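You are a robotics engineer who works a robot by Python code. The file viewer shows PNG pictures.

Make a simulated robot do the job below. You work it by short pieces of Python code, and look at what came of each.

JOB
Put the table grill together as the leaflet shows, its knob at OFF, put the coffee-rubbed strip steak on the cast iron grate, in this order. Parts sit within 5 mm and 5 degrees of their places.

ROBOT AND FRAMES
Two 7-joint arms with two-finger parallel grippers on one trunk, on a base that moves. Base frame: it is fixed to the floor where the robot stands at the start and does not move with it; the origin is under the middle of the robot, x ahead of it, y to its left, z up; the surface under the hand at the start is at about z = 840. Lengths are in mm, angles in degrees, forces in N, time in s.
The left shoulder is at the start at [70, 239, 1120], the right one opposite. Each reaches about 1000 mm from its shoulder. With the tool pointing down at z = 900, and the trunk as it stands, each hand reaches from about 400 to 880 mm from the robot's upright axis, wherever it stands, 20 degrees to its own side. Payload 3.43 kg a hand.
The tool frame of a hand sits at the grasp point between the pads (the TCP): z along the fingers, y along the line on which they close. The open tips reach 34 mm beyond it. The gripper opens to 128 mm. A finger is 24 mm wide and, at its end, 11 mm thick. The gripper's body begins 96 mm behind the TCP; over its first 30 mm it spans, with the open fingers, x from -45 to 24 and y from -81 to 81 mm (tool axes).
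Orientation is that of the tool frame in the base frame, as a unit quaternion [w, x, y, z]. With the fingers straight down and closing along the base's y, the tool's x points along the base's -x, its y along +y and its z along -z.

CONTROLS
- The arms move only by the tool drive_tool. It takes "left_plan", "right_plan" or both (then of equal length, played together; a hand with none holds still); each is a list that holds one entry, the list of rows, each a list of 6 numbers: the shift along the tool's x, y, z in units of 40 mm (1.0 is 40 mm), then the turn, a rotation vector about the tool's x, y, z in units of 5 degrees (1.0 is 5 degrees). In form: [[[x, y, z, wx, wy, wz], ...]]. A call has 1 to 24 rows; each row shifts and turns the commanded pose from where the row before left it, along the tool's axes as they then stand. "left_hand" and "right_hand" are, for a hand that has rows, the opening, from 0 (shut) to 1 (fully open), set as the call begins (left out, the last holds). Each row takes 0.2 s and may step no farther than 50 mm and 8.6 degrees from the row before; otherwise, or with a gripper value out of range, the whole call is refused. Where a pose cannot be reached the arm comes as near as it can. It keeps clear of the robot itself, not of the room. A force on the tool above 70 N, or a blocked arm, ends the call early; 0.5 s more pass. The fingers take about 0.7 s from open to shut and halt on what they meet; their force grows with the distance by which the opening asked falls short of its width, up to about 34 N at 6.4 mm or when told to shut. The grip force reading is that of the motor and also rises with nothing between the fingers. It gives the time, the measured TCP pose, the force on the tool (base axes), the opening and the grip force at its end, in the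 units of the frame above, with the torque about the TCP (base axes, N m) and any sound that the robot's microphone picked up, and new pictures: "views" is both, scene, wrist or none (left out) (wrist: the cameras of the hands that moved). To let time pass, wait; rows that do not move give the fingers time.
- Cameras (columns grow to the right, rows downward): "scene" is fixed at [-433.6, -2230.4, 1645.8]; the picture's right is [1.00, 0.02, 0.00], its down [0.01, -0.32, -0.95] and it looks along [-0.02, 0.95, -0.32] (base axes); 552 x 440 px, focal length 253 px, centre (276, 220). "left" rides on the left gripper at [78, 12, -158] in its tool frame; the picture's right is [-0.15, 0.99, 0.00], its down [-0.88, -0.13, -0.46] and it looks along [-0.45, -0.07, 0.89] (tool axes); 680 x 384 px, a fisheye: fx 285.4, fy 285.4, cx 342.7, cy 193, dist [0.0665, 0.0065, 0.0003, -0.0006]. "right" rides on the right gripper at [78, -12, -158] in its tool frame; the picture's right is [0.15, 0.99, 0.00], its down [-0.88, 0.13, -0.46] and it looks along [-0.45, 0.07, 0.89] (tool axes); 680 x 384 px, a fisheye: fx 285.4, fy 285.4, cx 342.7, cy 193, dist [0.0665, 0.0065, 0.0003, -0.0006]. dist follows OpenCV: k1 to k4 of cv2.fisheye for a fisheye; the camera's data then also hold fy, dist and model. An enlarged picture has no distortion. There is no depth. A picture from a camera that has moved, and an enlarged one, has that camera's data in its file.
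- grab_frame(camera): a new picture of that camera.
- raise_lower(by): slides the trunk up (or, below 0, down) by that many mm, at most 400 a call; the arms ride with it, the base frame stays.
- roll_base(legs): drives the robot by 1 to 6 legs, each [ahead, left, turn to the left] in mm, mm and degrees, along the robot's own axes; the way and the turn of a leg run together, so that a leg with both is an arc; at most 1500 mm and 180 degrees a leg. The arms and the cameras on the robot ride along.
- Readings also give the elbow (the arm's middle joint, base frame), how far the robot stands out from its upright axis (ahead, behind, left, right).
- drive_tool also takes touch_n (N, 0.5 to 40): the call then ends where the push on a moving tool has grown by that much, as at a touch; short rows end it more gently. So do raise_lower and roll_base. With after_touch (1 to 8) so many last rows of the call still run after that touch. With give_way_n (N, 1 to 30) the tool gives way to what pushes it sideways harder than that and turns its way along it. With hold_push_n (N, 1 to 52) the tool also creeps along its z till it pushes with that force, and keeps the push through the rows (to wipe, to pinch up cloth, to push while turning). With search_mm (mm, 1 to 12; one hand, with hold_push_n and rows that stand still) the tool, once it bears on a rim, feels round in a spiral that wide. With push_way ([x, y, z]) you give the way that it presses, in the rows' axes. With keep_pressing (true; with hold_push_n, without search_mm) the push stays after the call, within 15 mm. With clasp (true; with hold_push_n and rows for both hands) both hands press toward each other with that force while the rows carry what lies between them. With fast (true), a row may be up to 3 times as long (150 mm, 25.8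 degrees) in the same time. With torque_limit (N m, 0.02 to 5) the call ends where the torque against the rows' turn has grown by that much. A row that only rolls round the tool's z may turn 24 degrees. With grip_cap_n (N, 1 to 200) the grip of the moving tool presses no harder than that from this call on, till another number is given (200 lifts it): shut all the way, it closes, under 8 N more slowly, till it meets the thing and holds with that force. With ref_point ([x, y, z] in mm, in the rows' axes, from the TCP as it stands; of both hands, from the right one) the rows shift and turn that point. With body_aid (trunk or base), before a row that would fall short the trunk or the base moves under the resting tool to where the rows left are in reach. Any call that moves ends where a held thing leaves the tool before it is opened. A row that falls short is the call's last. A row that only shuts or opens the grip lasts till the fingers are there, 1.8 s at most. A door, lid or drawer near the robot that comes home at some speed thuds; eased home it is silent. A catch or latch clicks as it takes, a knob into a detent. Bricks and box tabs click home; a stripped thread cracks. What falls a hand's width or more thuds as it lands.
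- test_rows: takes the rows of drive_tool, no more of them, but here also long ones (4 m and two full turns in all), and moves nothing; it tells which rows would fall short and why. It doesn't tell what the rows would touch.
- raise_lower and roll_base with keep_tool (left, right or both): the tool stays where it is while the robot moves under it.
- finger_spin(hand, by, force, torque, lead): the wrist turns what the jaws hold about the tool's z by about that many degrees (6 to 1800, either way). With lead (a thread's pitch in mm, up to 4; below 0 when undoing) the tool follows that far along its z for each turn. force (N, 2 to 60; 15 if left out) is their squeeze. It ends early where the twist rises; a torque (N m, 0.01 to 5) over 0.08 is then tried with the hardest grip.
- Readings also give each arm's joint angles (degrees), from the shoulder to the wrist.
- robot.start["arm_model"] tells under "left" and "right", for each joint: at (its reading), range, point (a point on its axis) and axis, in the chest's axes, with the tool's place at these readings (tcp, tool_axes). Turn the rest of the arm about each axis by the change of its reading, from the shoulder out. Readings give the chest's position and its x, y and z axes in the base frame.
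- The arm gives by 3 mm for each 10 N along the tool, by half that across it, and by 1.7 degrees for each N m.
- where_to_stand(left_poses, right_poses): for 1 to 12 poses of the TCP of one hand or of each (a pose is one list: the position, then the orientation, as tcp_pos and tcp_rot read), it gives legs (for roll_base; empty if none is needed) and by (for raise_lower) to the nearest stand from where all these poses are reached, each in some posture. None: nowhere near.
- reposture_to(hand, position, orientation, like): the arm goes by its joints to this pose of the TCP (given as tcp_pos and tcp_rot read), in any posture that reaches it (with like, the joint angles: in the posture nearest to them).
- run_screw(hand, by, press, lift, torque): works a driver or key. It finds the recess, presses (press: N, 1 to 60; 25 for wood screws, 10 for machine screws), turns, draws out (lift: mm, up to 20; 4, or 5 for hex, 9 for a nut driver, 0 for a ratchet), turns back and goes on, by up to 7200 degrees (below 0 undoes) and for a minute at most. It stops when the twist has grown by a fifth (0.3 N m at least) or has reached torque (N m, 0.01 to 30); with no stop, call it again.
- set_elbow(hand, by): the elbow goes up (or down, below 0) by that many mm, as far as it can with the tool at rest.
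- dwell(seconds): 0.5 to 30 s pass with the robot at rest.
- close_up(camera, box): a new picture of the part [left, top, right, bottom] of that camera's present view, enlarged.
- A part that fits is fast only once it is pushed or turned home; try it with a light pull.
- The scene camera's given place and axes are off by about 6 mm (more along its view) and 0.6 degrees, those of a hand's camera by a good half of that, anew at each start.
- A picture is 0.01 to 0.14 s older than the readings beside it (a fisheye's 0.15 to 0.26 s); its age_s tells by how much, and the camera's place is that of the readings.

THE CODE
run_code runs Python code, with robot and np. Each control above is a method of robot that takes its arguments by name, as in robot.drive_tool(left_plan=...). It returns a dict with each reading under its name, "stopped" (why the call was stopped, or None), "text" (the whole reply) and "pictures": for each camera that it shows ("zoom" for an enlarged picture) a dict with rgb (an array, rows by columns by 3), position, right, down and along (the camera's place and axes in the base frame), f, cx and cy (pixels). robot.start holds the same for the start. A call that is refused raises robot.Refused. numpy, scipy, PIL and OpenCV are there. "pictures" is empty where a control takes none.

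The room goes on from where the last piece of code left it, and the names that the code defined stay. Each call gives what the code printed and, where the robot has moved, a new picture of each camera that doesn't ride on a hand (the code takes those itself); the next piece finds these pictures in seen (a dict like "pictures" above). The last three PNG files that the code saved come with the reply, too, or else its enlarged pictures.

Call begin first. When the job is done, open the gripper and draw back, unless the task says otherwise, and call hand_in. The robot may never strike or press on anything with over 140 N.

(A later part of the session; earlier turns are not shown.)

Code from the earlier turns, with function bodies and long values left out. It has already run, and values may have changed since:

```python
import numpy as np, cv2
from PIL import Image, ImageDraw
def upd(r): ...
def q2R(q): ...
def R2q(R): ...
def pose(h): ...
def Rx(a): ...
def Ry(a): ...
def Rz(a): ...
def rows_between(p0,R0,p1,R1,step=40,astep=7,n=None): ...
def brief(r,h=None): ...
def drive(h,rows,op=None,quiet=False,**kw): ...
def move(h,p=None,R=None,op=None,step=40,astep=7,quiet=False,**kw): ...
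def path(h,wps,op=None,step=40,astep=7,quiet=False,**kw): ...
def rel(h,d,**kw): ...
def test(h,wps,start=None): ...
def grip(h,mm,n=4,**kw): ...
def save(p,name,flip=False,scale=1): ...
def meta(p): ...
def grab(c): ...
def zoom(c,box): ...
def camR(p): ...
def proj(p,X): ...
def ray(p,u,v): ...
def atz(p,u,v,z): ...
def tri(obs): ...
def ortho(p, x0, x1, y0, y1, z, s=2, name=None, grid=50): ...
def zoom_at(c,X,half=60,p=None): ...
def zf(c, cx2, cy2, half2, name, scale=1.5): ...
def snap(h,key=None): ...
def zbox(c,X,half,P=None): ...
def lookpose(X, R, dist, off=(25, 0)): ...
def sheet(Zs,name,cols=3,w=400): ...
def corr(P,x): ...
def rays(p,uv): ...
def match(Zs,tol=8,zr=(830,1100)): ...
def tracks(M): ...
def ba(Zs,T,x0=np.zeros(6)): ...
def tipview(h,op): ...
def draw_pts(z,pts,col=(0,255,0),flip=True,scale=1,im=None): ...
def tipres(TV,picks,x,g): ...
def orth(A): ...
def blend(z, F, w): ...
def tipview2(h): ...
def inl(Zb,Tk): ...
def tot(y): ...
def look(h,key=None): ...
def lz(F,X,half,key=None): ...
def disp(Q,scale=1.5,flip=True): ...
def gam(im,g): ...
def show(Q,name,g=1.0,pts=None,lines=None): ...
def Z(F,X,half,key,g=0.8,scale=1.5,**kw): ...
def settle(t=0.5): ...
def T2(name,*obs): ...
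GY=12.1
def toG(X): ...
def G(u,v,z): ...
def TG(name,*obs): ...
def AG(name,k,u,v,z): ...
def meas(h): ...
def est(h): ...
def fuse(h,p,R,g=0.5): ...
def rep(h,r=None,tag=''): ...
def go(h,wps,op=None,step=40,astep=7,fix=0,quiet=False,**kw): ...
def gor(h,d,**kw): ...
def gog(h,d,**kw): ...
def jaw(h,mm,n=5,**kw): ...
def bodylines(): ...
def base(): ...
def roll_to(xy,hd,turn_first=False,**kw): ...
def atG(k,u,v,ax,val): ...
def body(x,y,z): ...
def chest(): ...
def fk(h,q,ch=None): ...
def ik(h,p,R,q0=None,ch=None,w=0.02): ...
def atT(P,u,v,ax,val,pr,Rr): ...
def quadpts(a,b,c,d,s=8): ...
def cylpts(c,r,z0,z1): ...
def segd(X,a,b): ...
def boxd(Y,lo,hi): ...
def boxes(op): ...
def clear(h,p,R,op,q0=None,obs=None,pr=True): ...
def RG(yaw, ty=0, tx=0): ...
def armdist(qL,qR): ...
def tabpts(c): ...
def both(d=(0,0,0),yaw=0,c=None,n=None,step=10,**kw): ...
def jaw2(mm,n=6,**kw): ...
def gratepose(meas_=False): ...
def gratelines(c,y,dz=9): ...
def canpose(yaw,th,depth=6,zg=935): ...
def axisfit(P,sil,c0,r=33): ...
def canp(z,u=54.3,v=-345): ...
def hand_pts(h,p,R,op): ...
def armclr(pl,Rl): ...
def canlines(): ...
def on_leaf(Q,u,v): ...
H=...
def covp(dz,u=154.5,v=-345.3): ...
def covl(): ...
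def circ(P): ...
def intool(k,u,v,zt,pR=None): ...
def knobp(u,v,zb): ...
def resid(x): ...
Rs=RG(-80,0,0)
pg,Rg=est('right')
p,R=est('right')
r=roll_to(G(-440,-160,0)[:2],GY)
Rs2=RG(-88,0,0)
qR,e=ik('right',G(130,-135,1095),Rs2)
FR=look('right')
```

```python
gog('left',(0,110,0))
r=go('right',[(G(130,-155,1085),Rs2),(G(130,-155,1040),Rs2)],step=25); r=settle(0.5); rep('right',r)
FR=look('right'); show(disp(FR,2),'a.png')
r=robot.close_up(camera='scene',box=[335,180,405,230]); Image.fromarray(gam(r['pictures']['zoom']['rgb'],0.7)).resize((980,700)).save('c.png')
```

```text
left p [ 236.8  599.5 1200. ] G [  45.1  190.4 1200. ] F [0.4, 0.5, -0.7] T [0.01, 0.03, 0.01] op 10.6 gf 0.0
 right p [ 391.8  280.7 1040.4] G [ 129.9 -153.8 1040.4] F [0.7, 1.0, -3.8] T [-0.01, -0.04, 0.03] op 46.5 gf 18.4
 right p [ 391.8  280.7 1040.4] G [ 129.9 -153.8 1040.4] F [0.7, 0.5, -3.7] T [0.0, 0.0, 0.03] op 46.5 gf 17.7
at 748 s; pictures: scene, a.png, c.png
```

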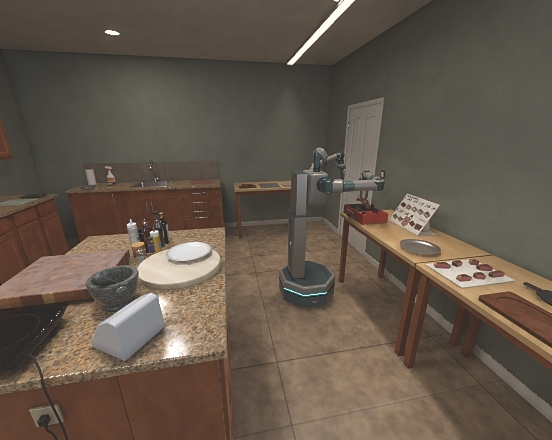

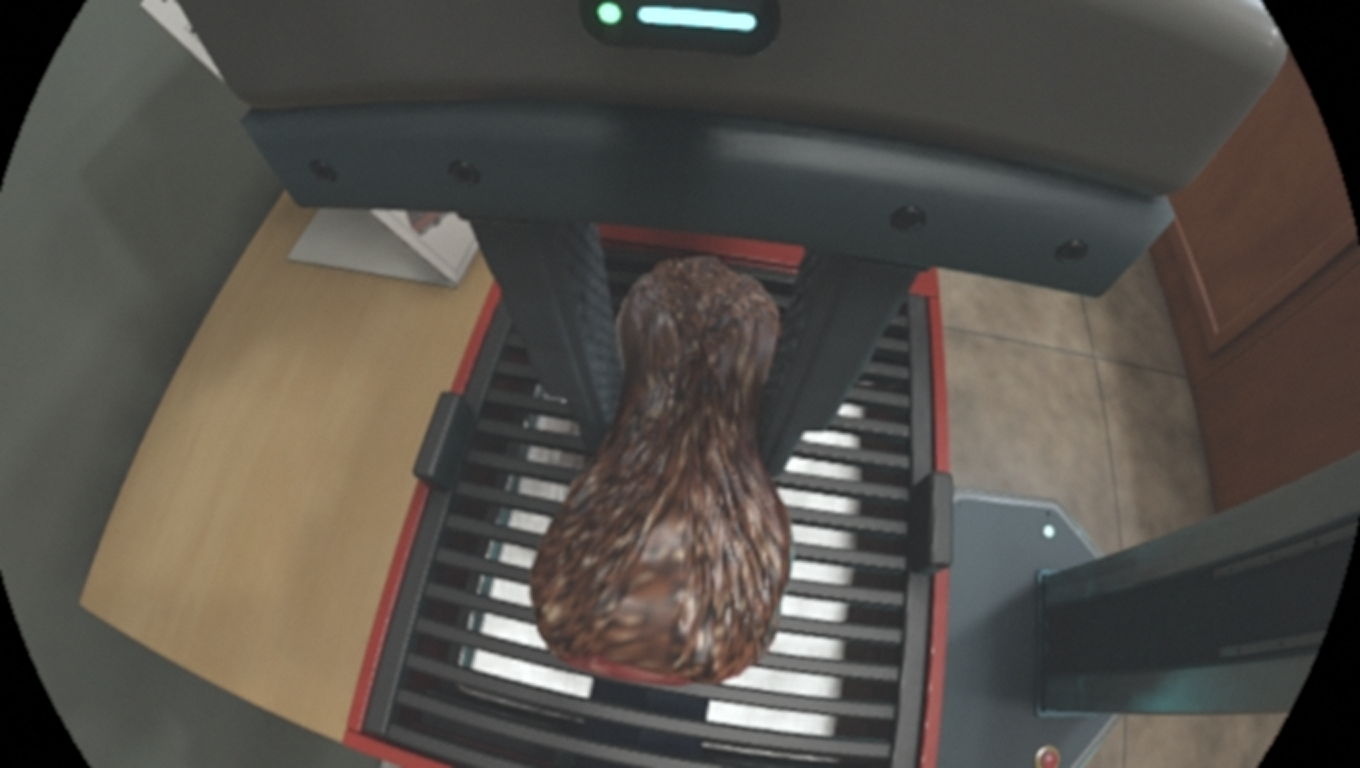

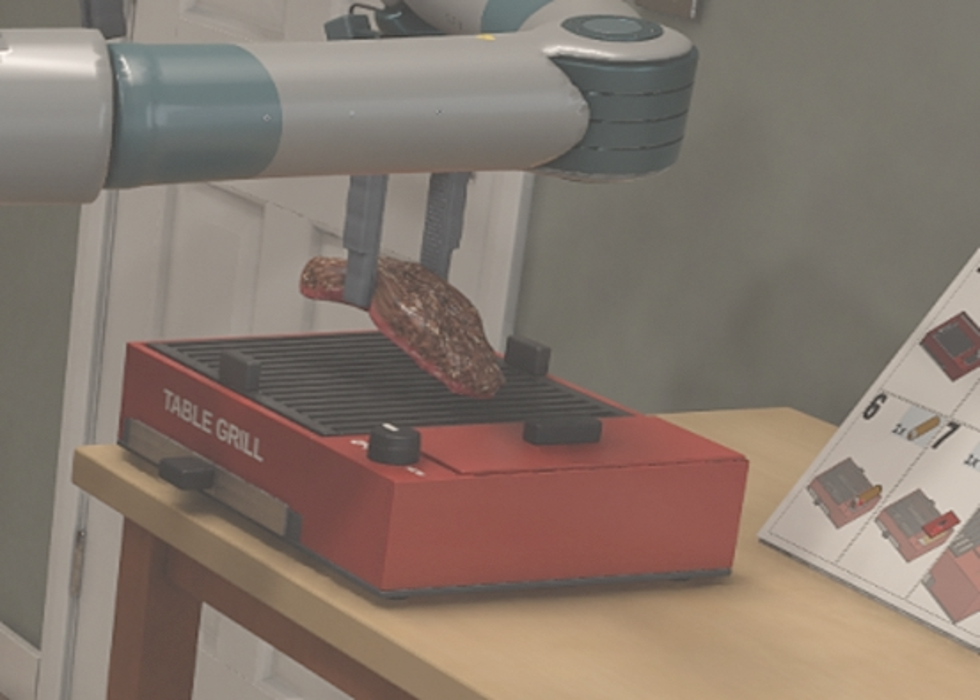

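```python
r=go('right',[(G(130,-153,1022),Rs2),(G(130,-143,1005),Rs2),(G(130,-137,988),Rs2)],step=6)
r=settle(0.5); rep('right',r)
r=go('right',(G(130,-136,979),Rs2),step=2,touch_n=5)
r=settle(0.6); rep('right',r)
FR=look('right'); show(disp(FR,2),'a.png')
r=robot.close_up(camera='scene',box=[335,180,405,230]); Image.fromarray(gam(r['pictures']['zoom']['rgb'],0.7)).resize((980,700)).save('c.png')
```

```text
right p [388.5 297.7 988.5] G [ 130.2 -136.5  988.5] F [1.1, -0.4, -2.5] T [-0.05, 0.01, -0.03] op 46.3 gf 18.0
 right p [388.5 297.7 988.5] G [ 130.2 -136.5  988.5] F [-0.7, -0.4, -3.4] T [0.0, 0.02, 0.0] op 46.3 gf 17.7
 right p [388.6 299.  982.7] G [ 130.6 -135.2  982.7] F [0.0, 0.5, -0.3] T [-0.02, -0.02, 0.01] op 46.6 gf 18.4
   STOPPED: stopped in row 5 (right hand): the force on the tool changed by as much as was asked; the commanded pose now lies on the row's line, as far along as the tool got
   >> stopped in row 5 (right hand): the force on the tool changed by as much as was asked; the commanded pose now lies on the row's line, as far along as the tool got
 right p [388.6 299.  982.7] G [ 130.6 -135.2  982.7] F [0.4, -1.4, -1.2] T [-0.05, 0.02, 0.02] op 46.6 gf 18.0
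at 753 s; pictures: scene, a.png, c.png
```

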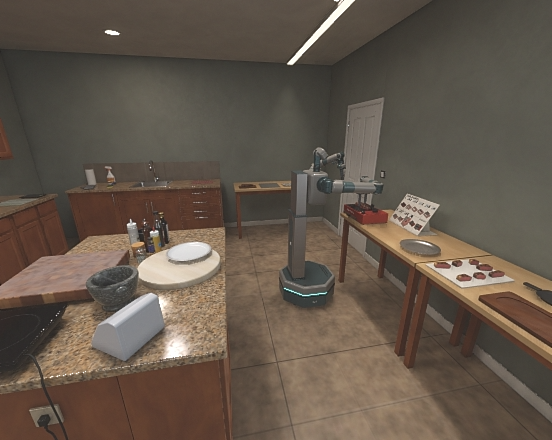

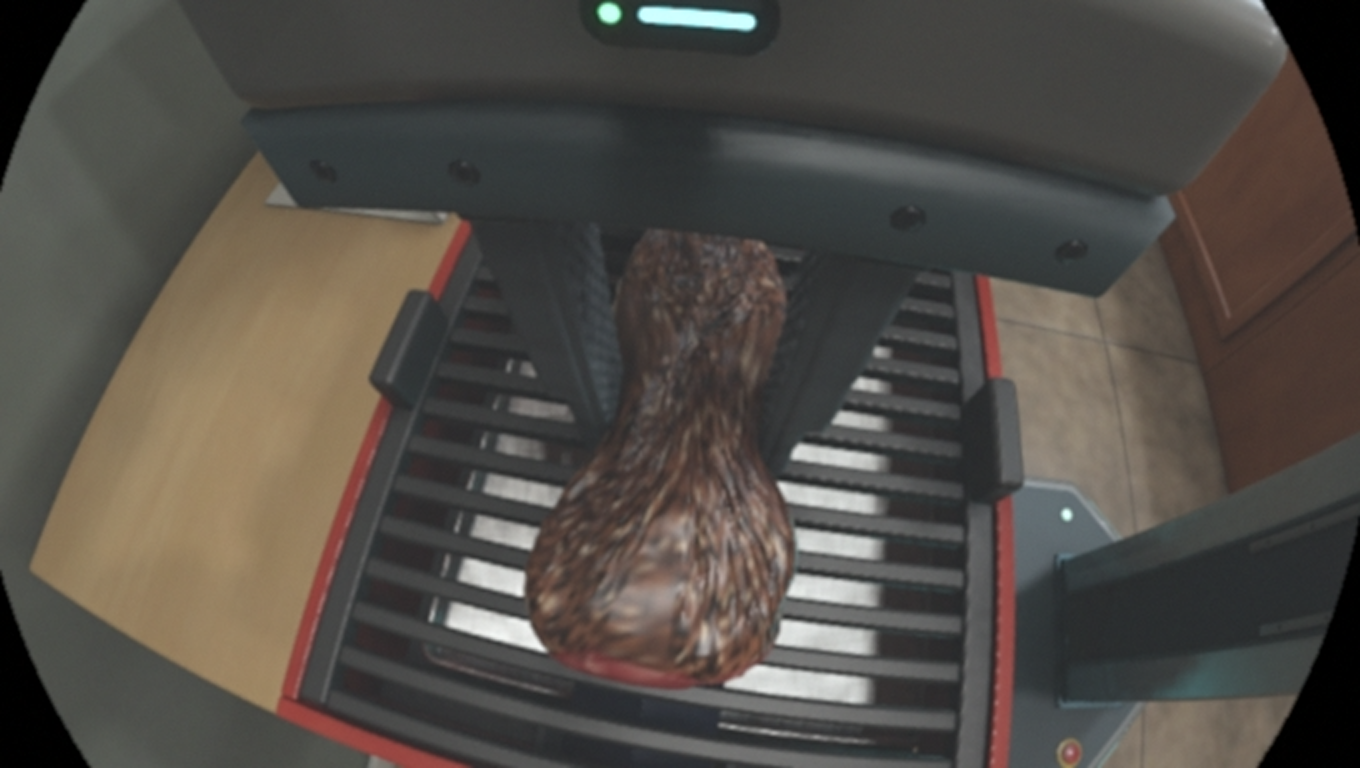

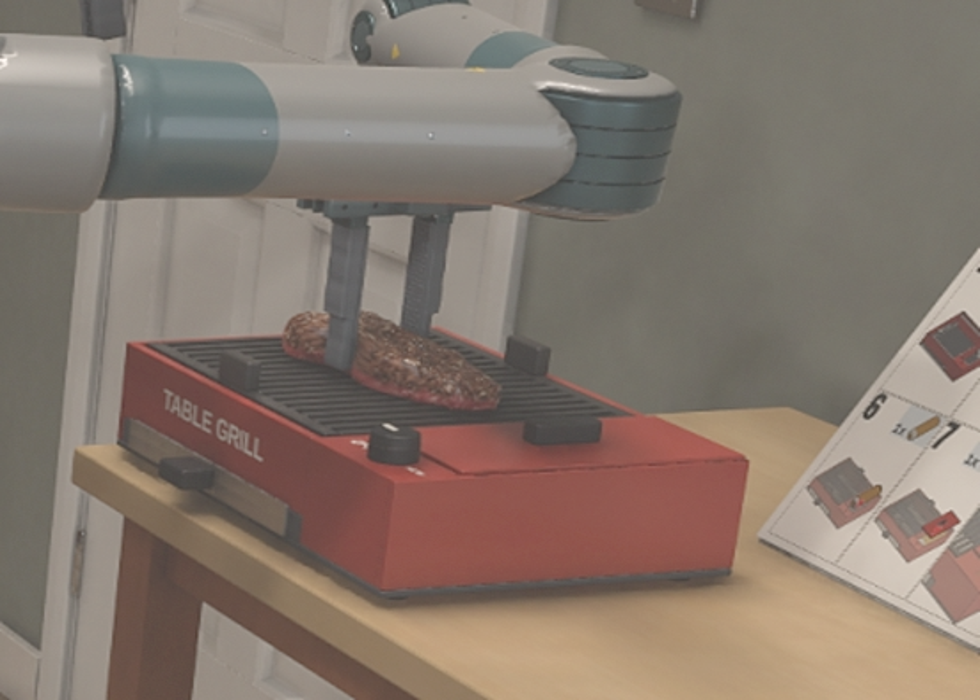

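```python
for o in (60,75,110): jaw('right',o,n=3)
r=gog('right',(0,0,70),step=12,touch_n=4)
go('right',(G(140,-170,1110),RG(-20,0,0)),op=128); r=settle(1.5)
FR=look('right'); Z(FR,G(130,-190,945),150,'a',g=0.8,lines=bodylines()[:1]); show(disp(FR,2),'b.png')
r=robot.close_up(camera='scene',box=[335,180,405,230]); Image.fromarray(gam(r['pictures']['zoom']['rgb'],0.7)).resize((980,700)).save('c.png')
```

```text
jaw right p [388.5 299.  982.5] G [ 130.5 -135.2  982.5] F [0.8, 0.8, -2.3] T [-0.01, -0.03, 0.0] op 60.0 gf 5.7
jaw right p [388.4 299.1 982.4] G [ 130.4 -135.2  982.4] F [-0.6, 0.6, -0.7] T [-0.01, -0.02, -0.01] op 74.9 gf 0.1
jaw right p [388.7 299.2 982.4] G [ 130.6 -135.1  982.4] F [-0.6, 1.3, -0.4] T [0.0, -0.01, 0.04] op 109.9 gf 0.1
 right p [ 388.9  299.3 1051.9] G [ 130.9 -135.  1051.9] F [0.3, 0.6, 0.4] T [0.0, -0.02, -0.02] op 109.9 gf 0.0
 right p [ 404.4  266.6 1109.8] G [ 139.2 -170.2 1109.8] F [0.4, 0.2, 0.6] T [0.01, -0.01, 0.01] op 127.8 gf 0.0
at 763 s; pictures: scene, a.png, b.png, c.png
```

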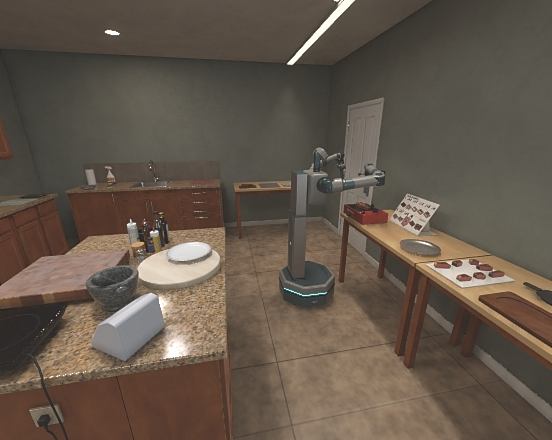

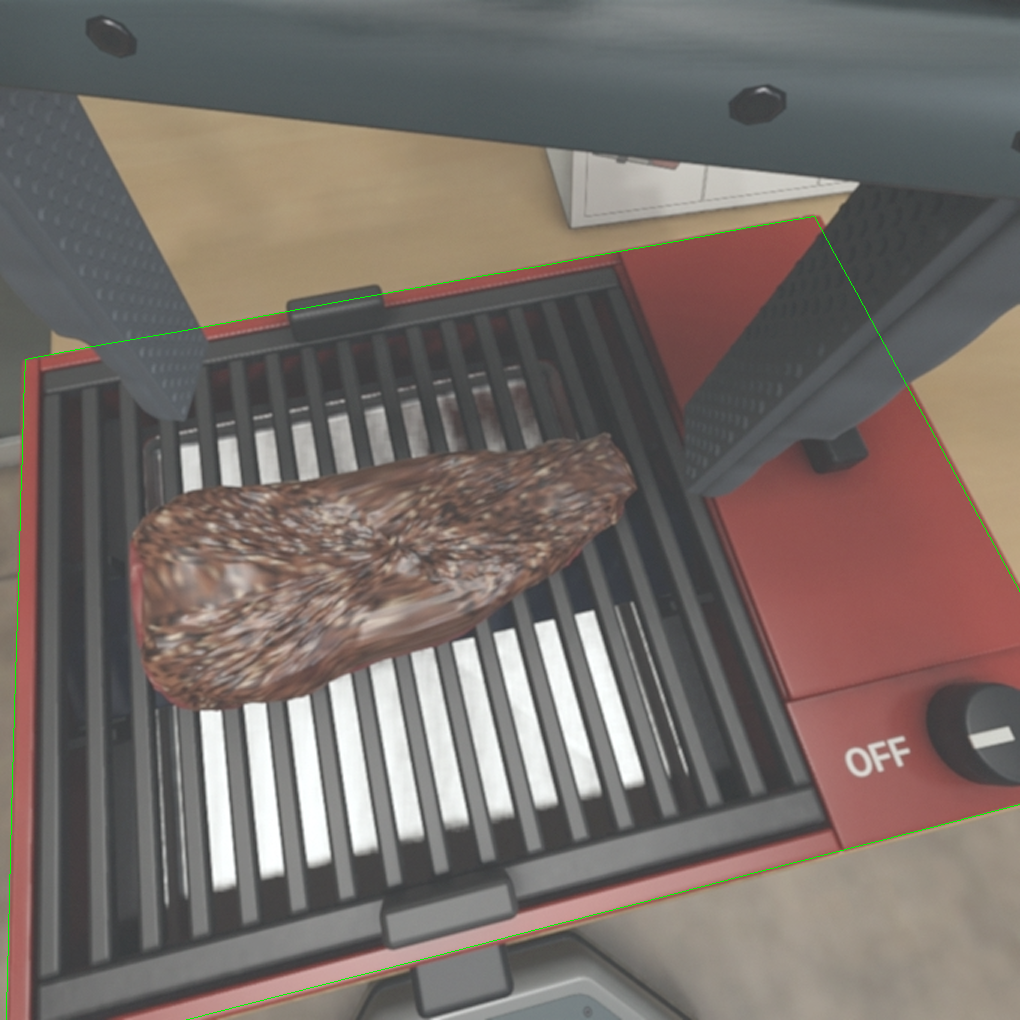

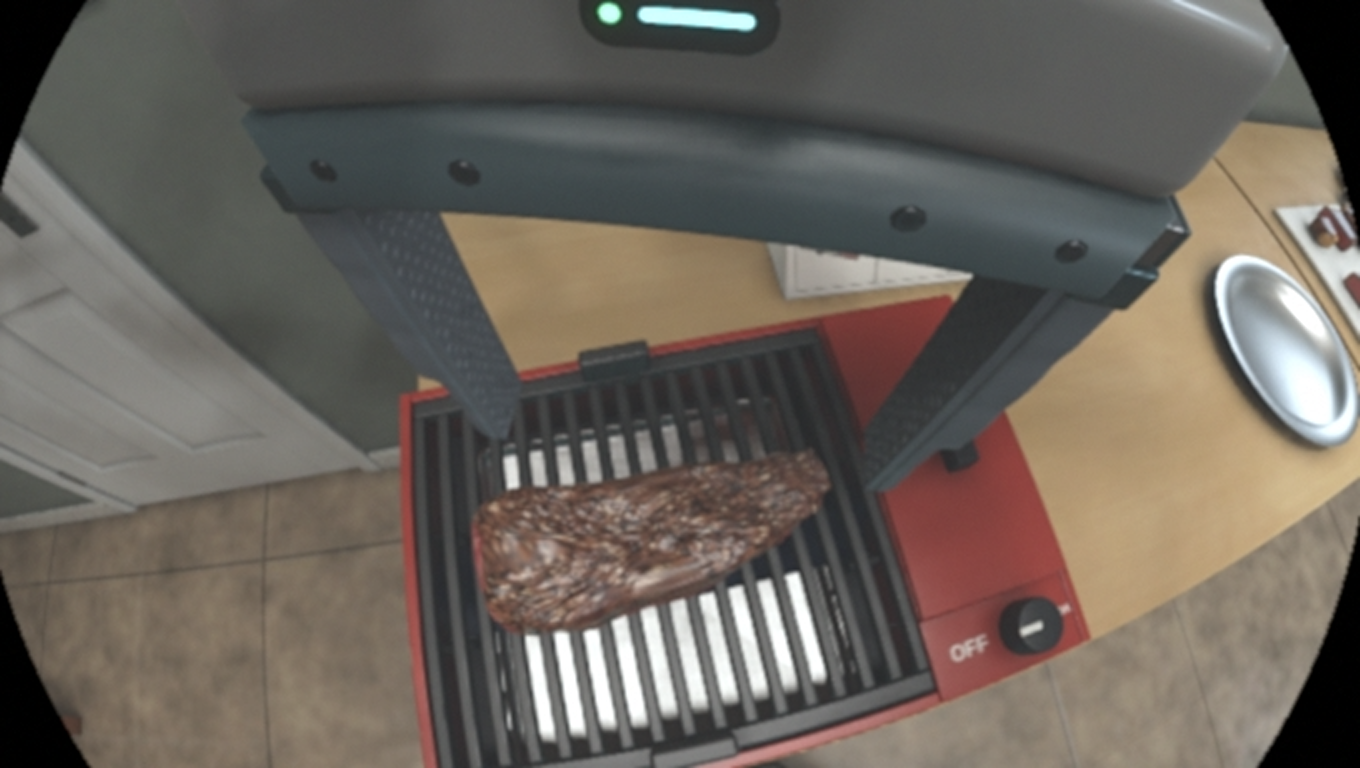

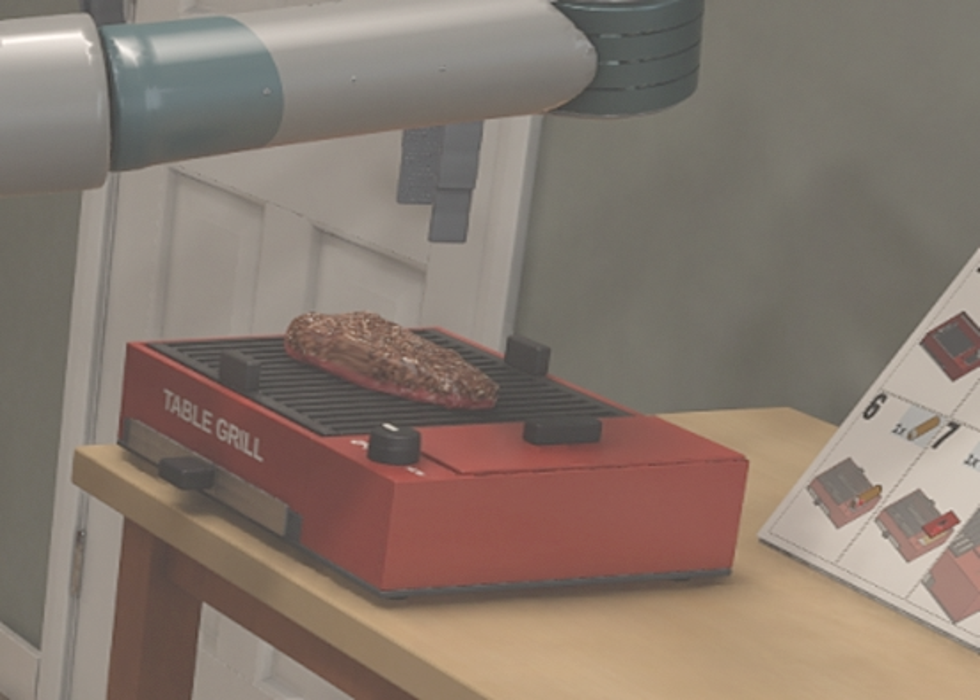

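```python
go('right',(G(70,-190,1110),RG(0,0,0))); settle(0.5)
FR=look('right'); Z(FR,G(0,-150,880),130,'a',g=0.7)
go('right',(G(40,-330,1180),RG(0,10,0)))
jaw('left',128,n=3)
r=roll_to(G(-700,-130,0)[:2],GY); settle(3.0)
FR=look('right'); Z(FR,G(130,-200,920),110,'b',g=0.8)
r=robot.close_up(camera='scene',box=[335,180,475,290]); Image.fromarray(gam(r['pictures']['zoom']['rgb'],0.7)).resize((1050,825)).save('c.png')
```

```text
right p [ 340.6  231.7 1109.8] G [  69.5 -191.  1109.8] F [0.5, -0.1, 0.2] T [-0.01, -0.01, -0.01] op 127.8 gf 0.1
 right p [ 341.5   89.3 1179.3] G [  40.6 -330.5 1179.3] F [0.3, -0.6, 0.5] T [-0.03, 0.02, 0.0] op 127.8 gf 0.1
jaw left p [ 236.9  600.  1199.8] G [  45.3  190.9 1199.8] F [0.3, -0.3, -0.3] T [-0.04, 0.01, 0.0] op 128.0 gf 0.0
base [-428.3  132.4   11.6] G [-703.13 -126.92    0.  ]
 left p [ -16.1  577.  1200.5] G [-206.9  221.4 1200.5] F [-0.1, -0.3, -0.6] T [-0.04, -0.03, -0.01] op 128.0 gf 0.1
 right p [  77.2   62.4 1177. ] G [-223.5 -301.4 1177. ] F [-0.5, -0.6, -0.3] T [-0.05, 0.03, 0.02] op 127.8 gf 0.0
at 774 s; pictures: scene, a.png, b.png, c.png
```

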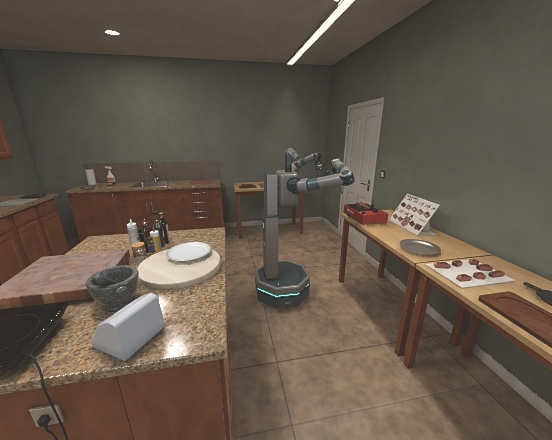

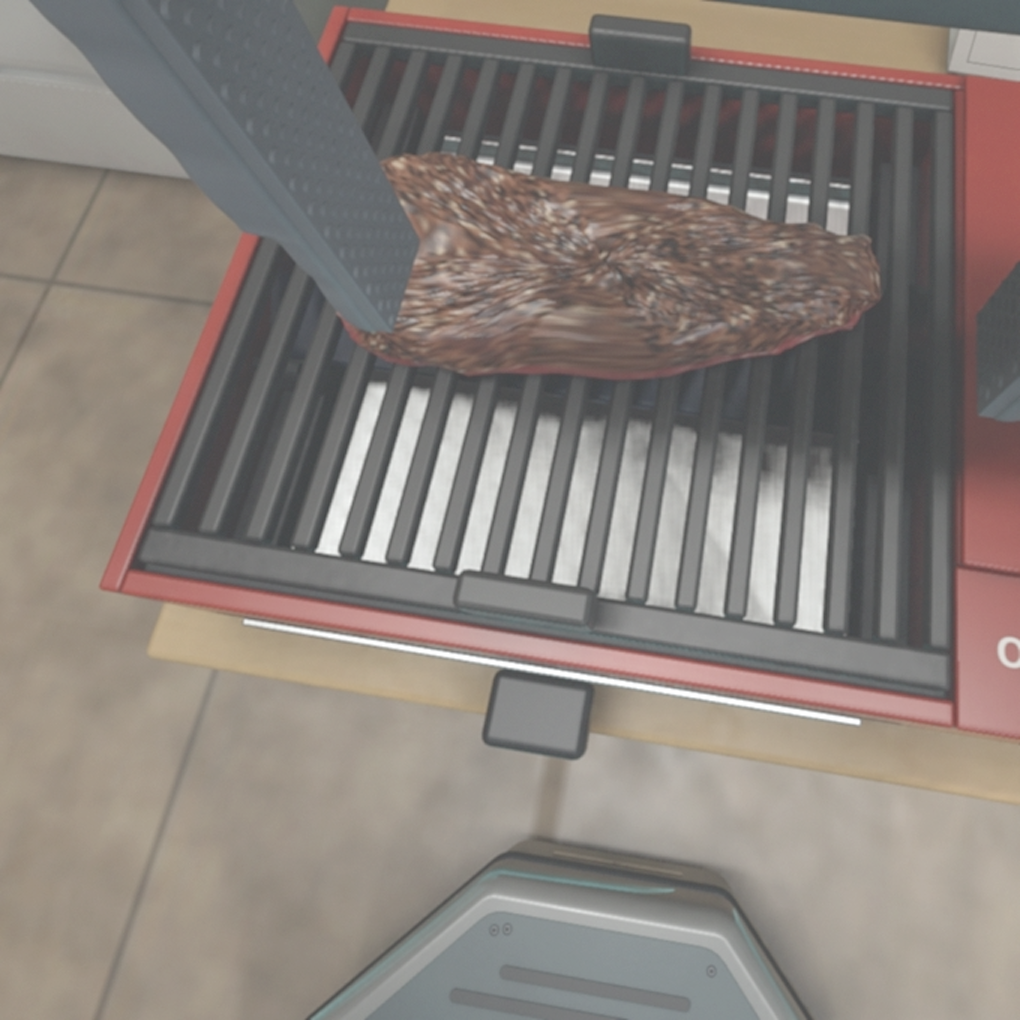

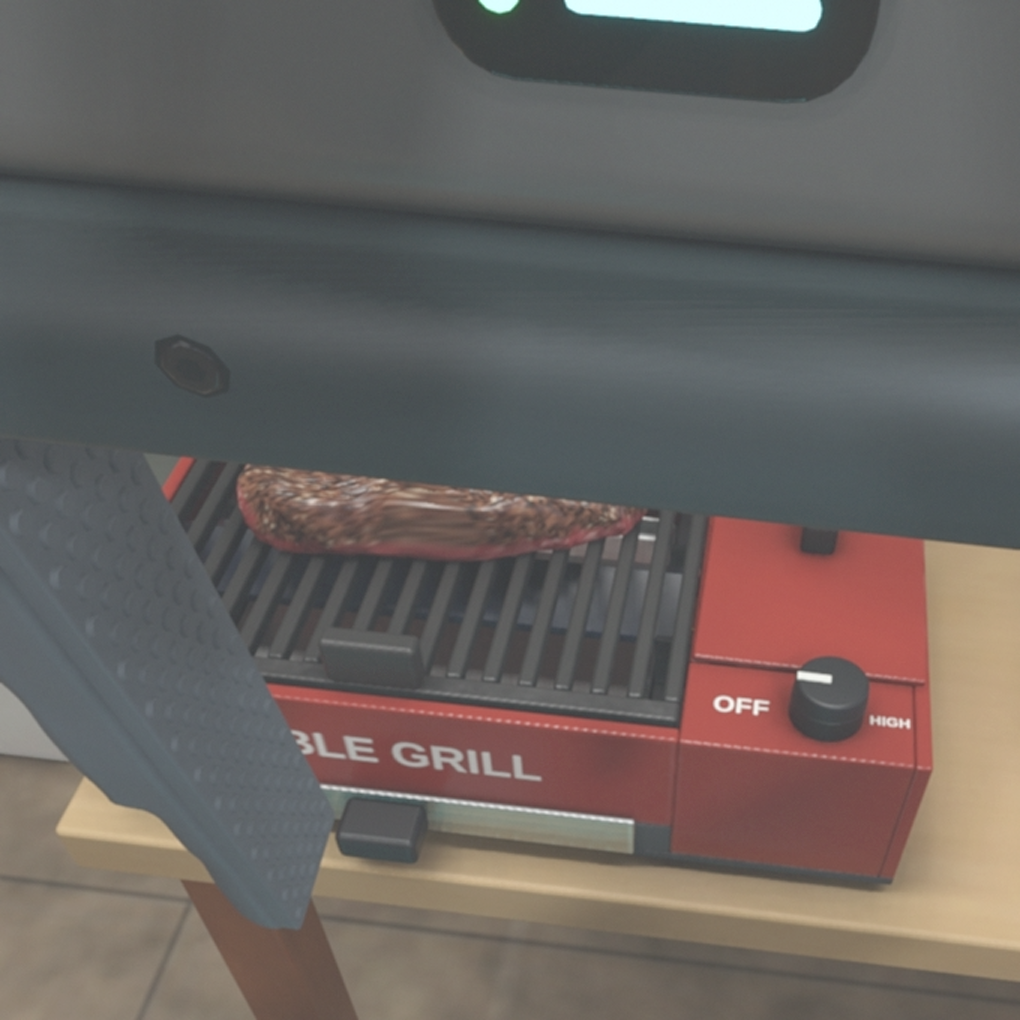

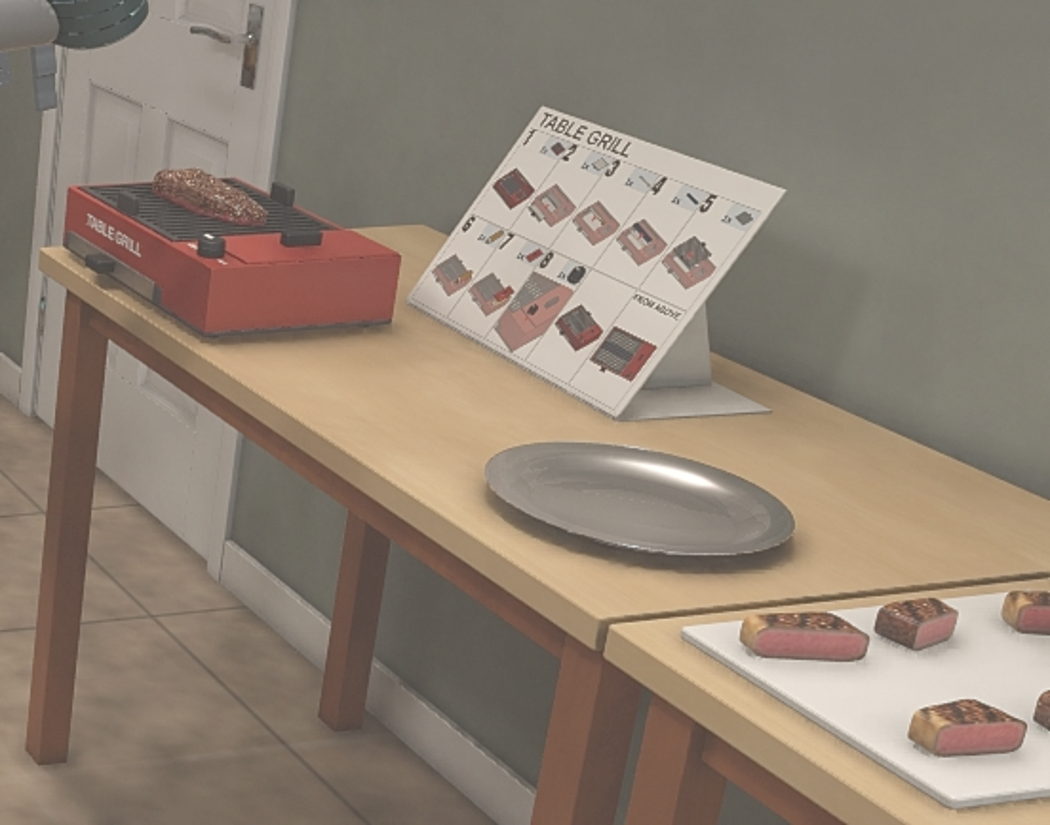

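```python
for n,p in dict(tl=(139,624),tr=(550,703),hl=(304,702),hr=(372,712)).items():
    q=H@[p[0],p[1],1]; print('leaflet',n,np.round(q[:2]/q[2],1))
AG('tray L','a',244,625,880); AG('tray R','a',859,724,880); AG('handle L','a',483,742,872); AG('handle R','a',585,759,872); AG('body FL','a',100,589,938); AG('body front','a',955,726,938)
```

```text
leaflet tl [ -4.3 -24.9]
leaflet tr [  -4.1 -271.2]
leaflet hl [ -31.4 -127.7]
leaflet hr [ -29.5 -168.2]
tray L [ -4.5 -29.7 880. ]
tray R [  -2.8 -270.5  880. ]
handle L [ -30.1 -131.1  872. ]
handle R [ -29.8 -170.5  872. ]
body FL [ -1.4  -2.8 938. ]
body front [   0.5 -290.   938. ]
at 774 s; pictures: none, as the robot has not moved
```

Request:
hand_in()

```text
Handed in.
```

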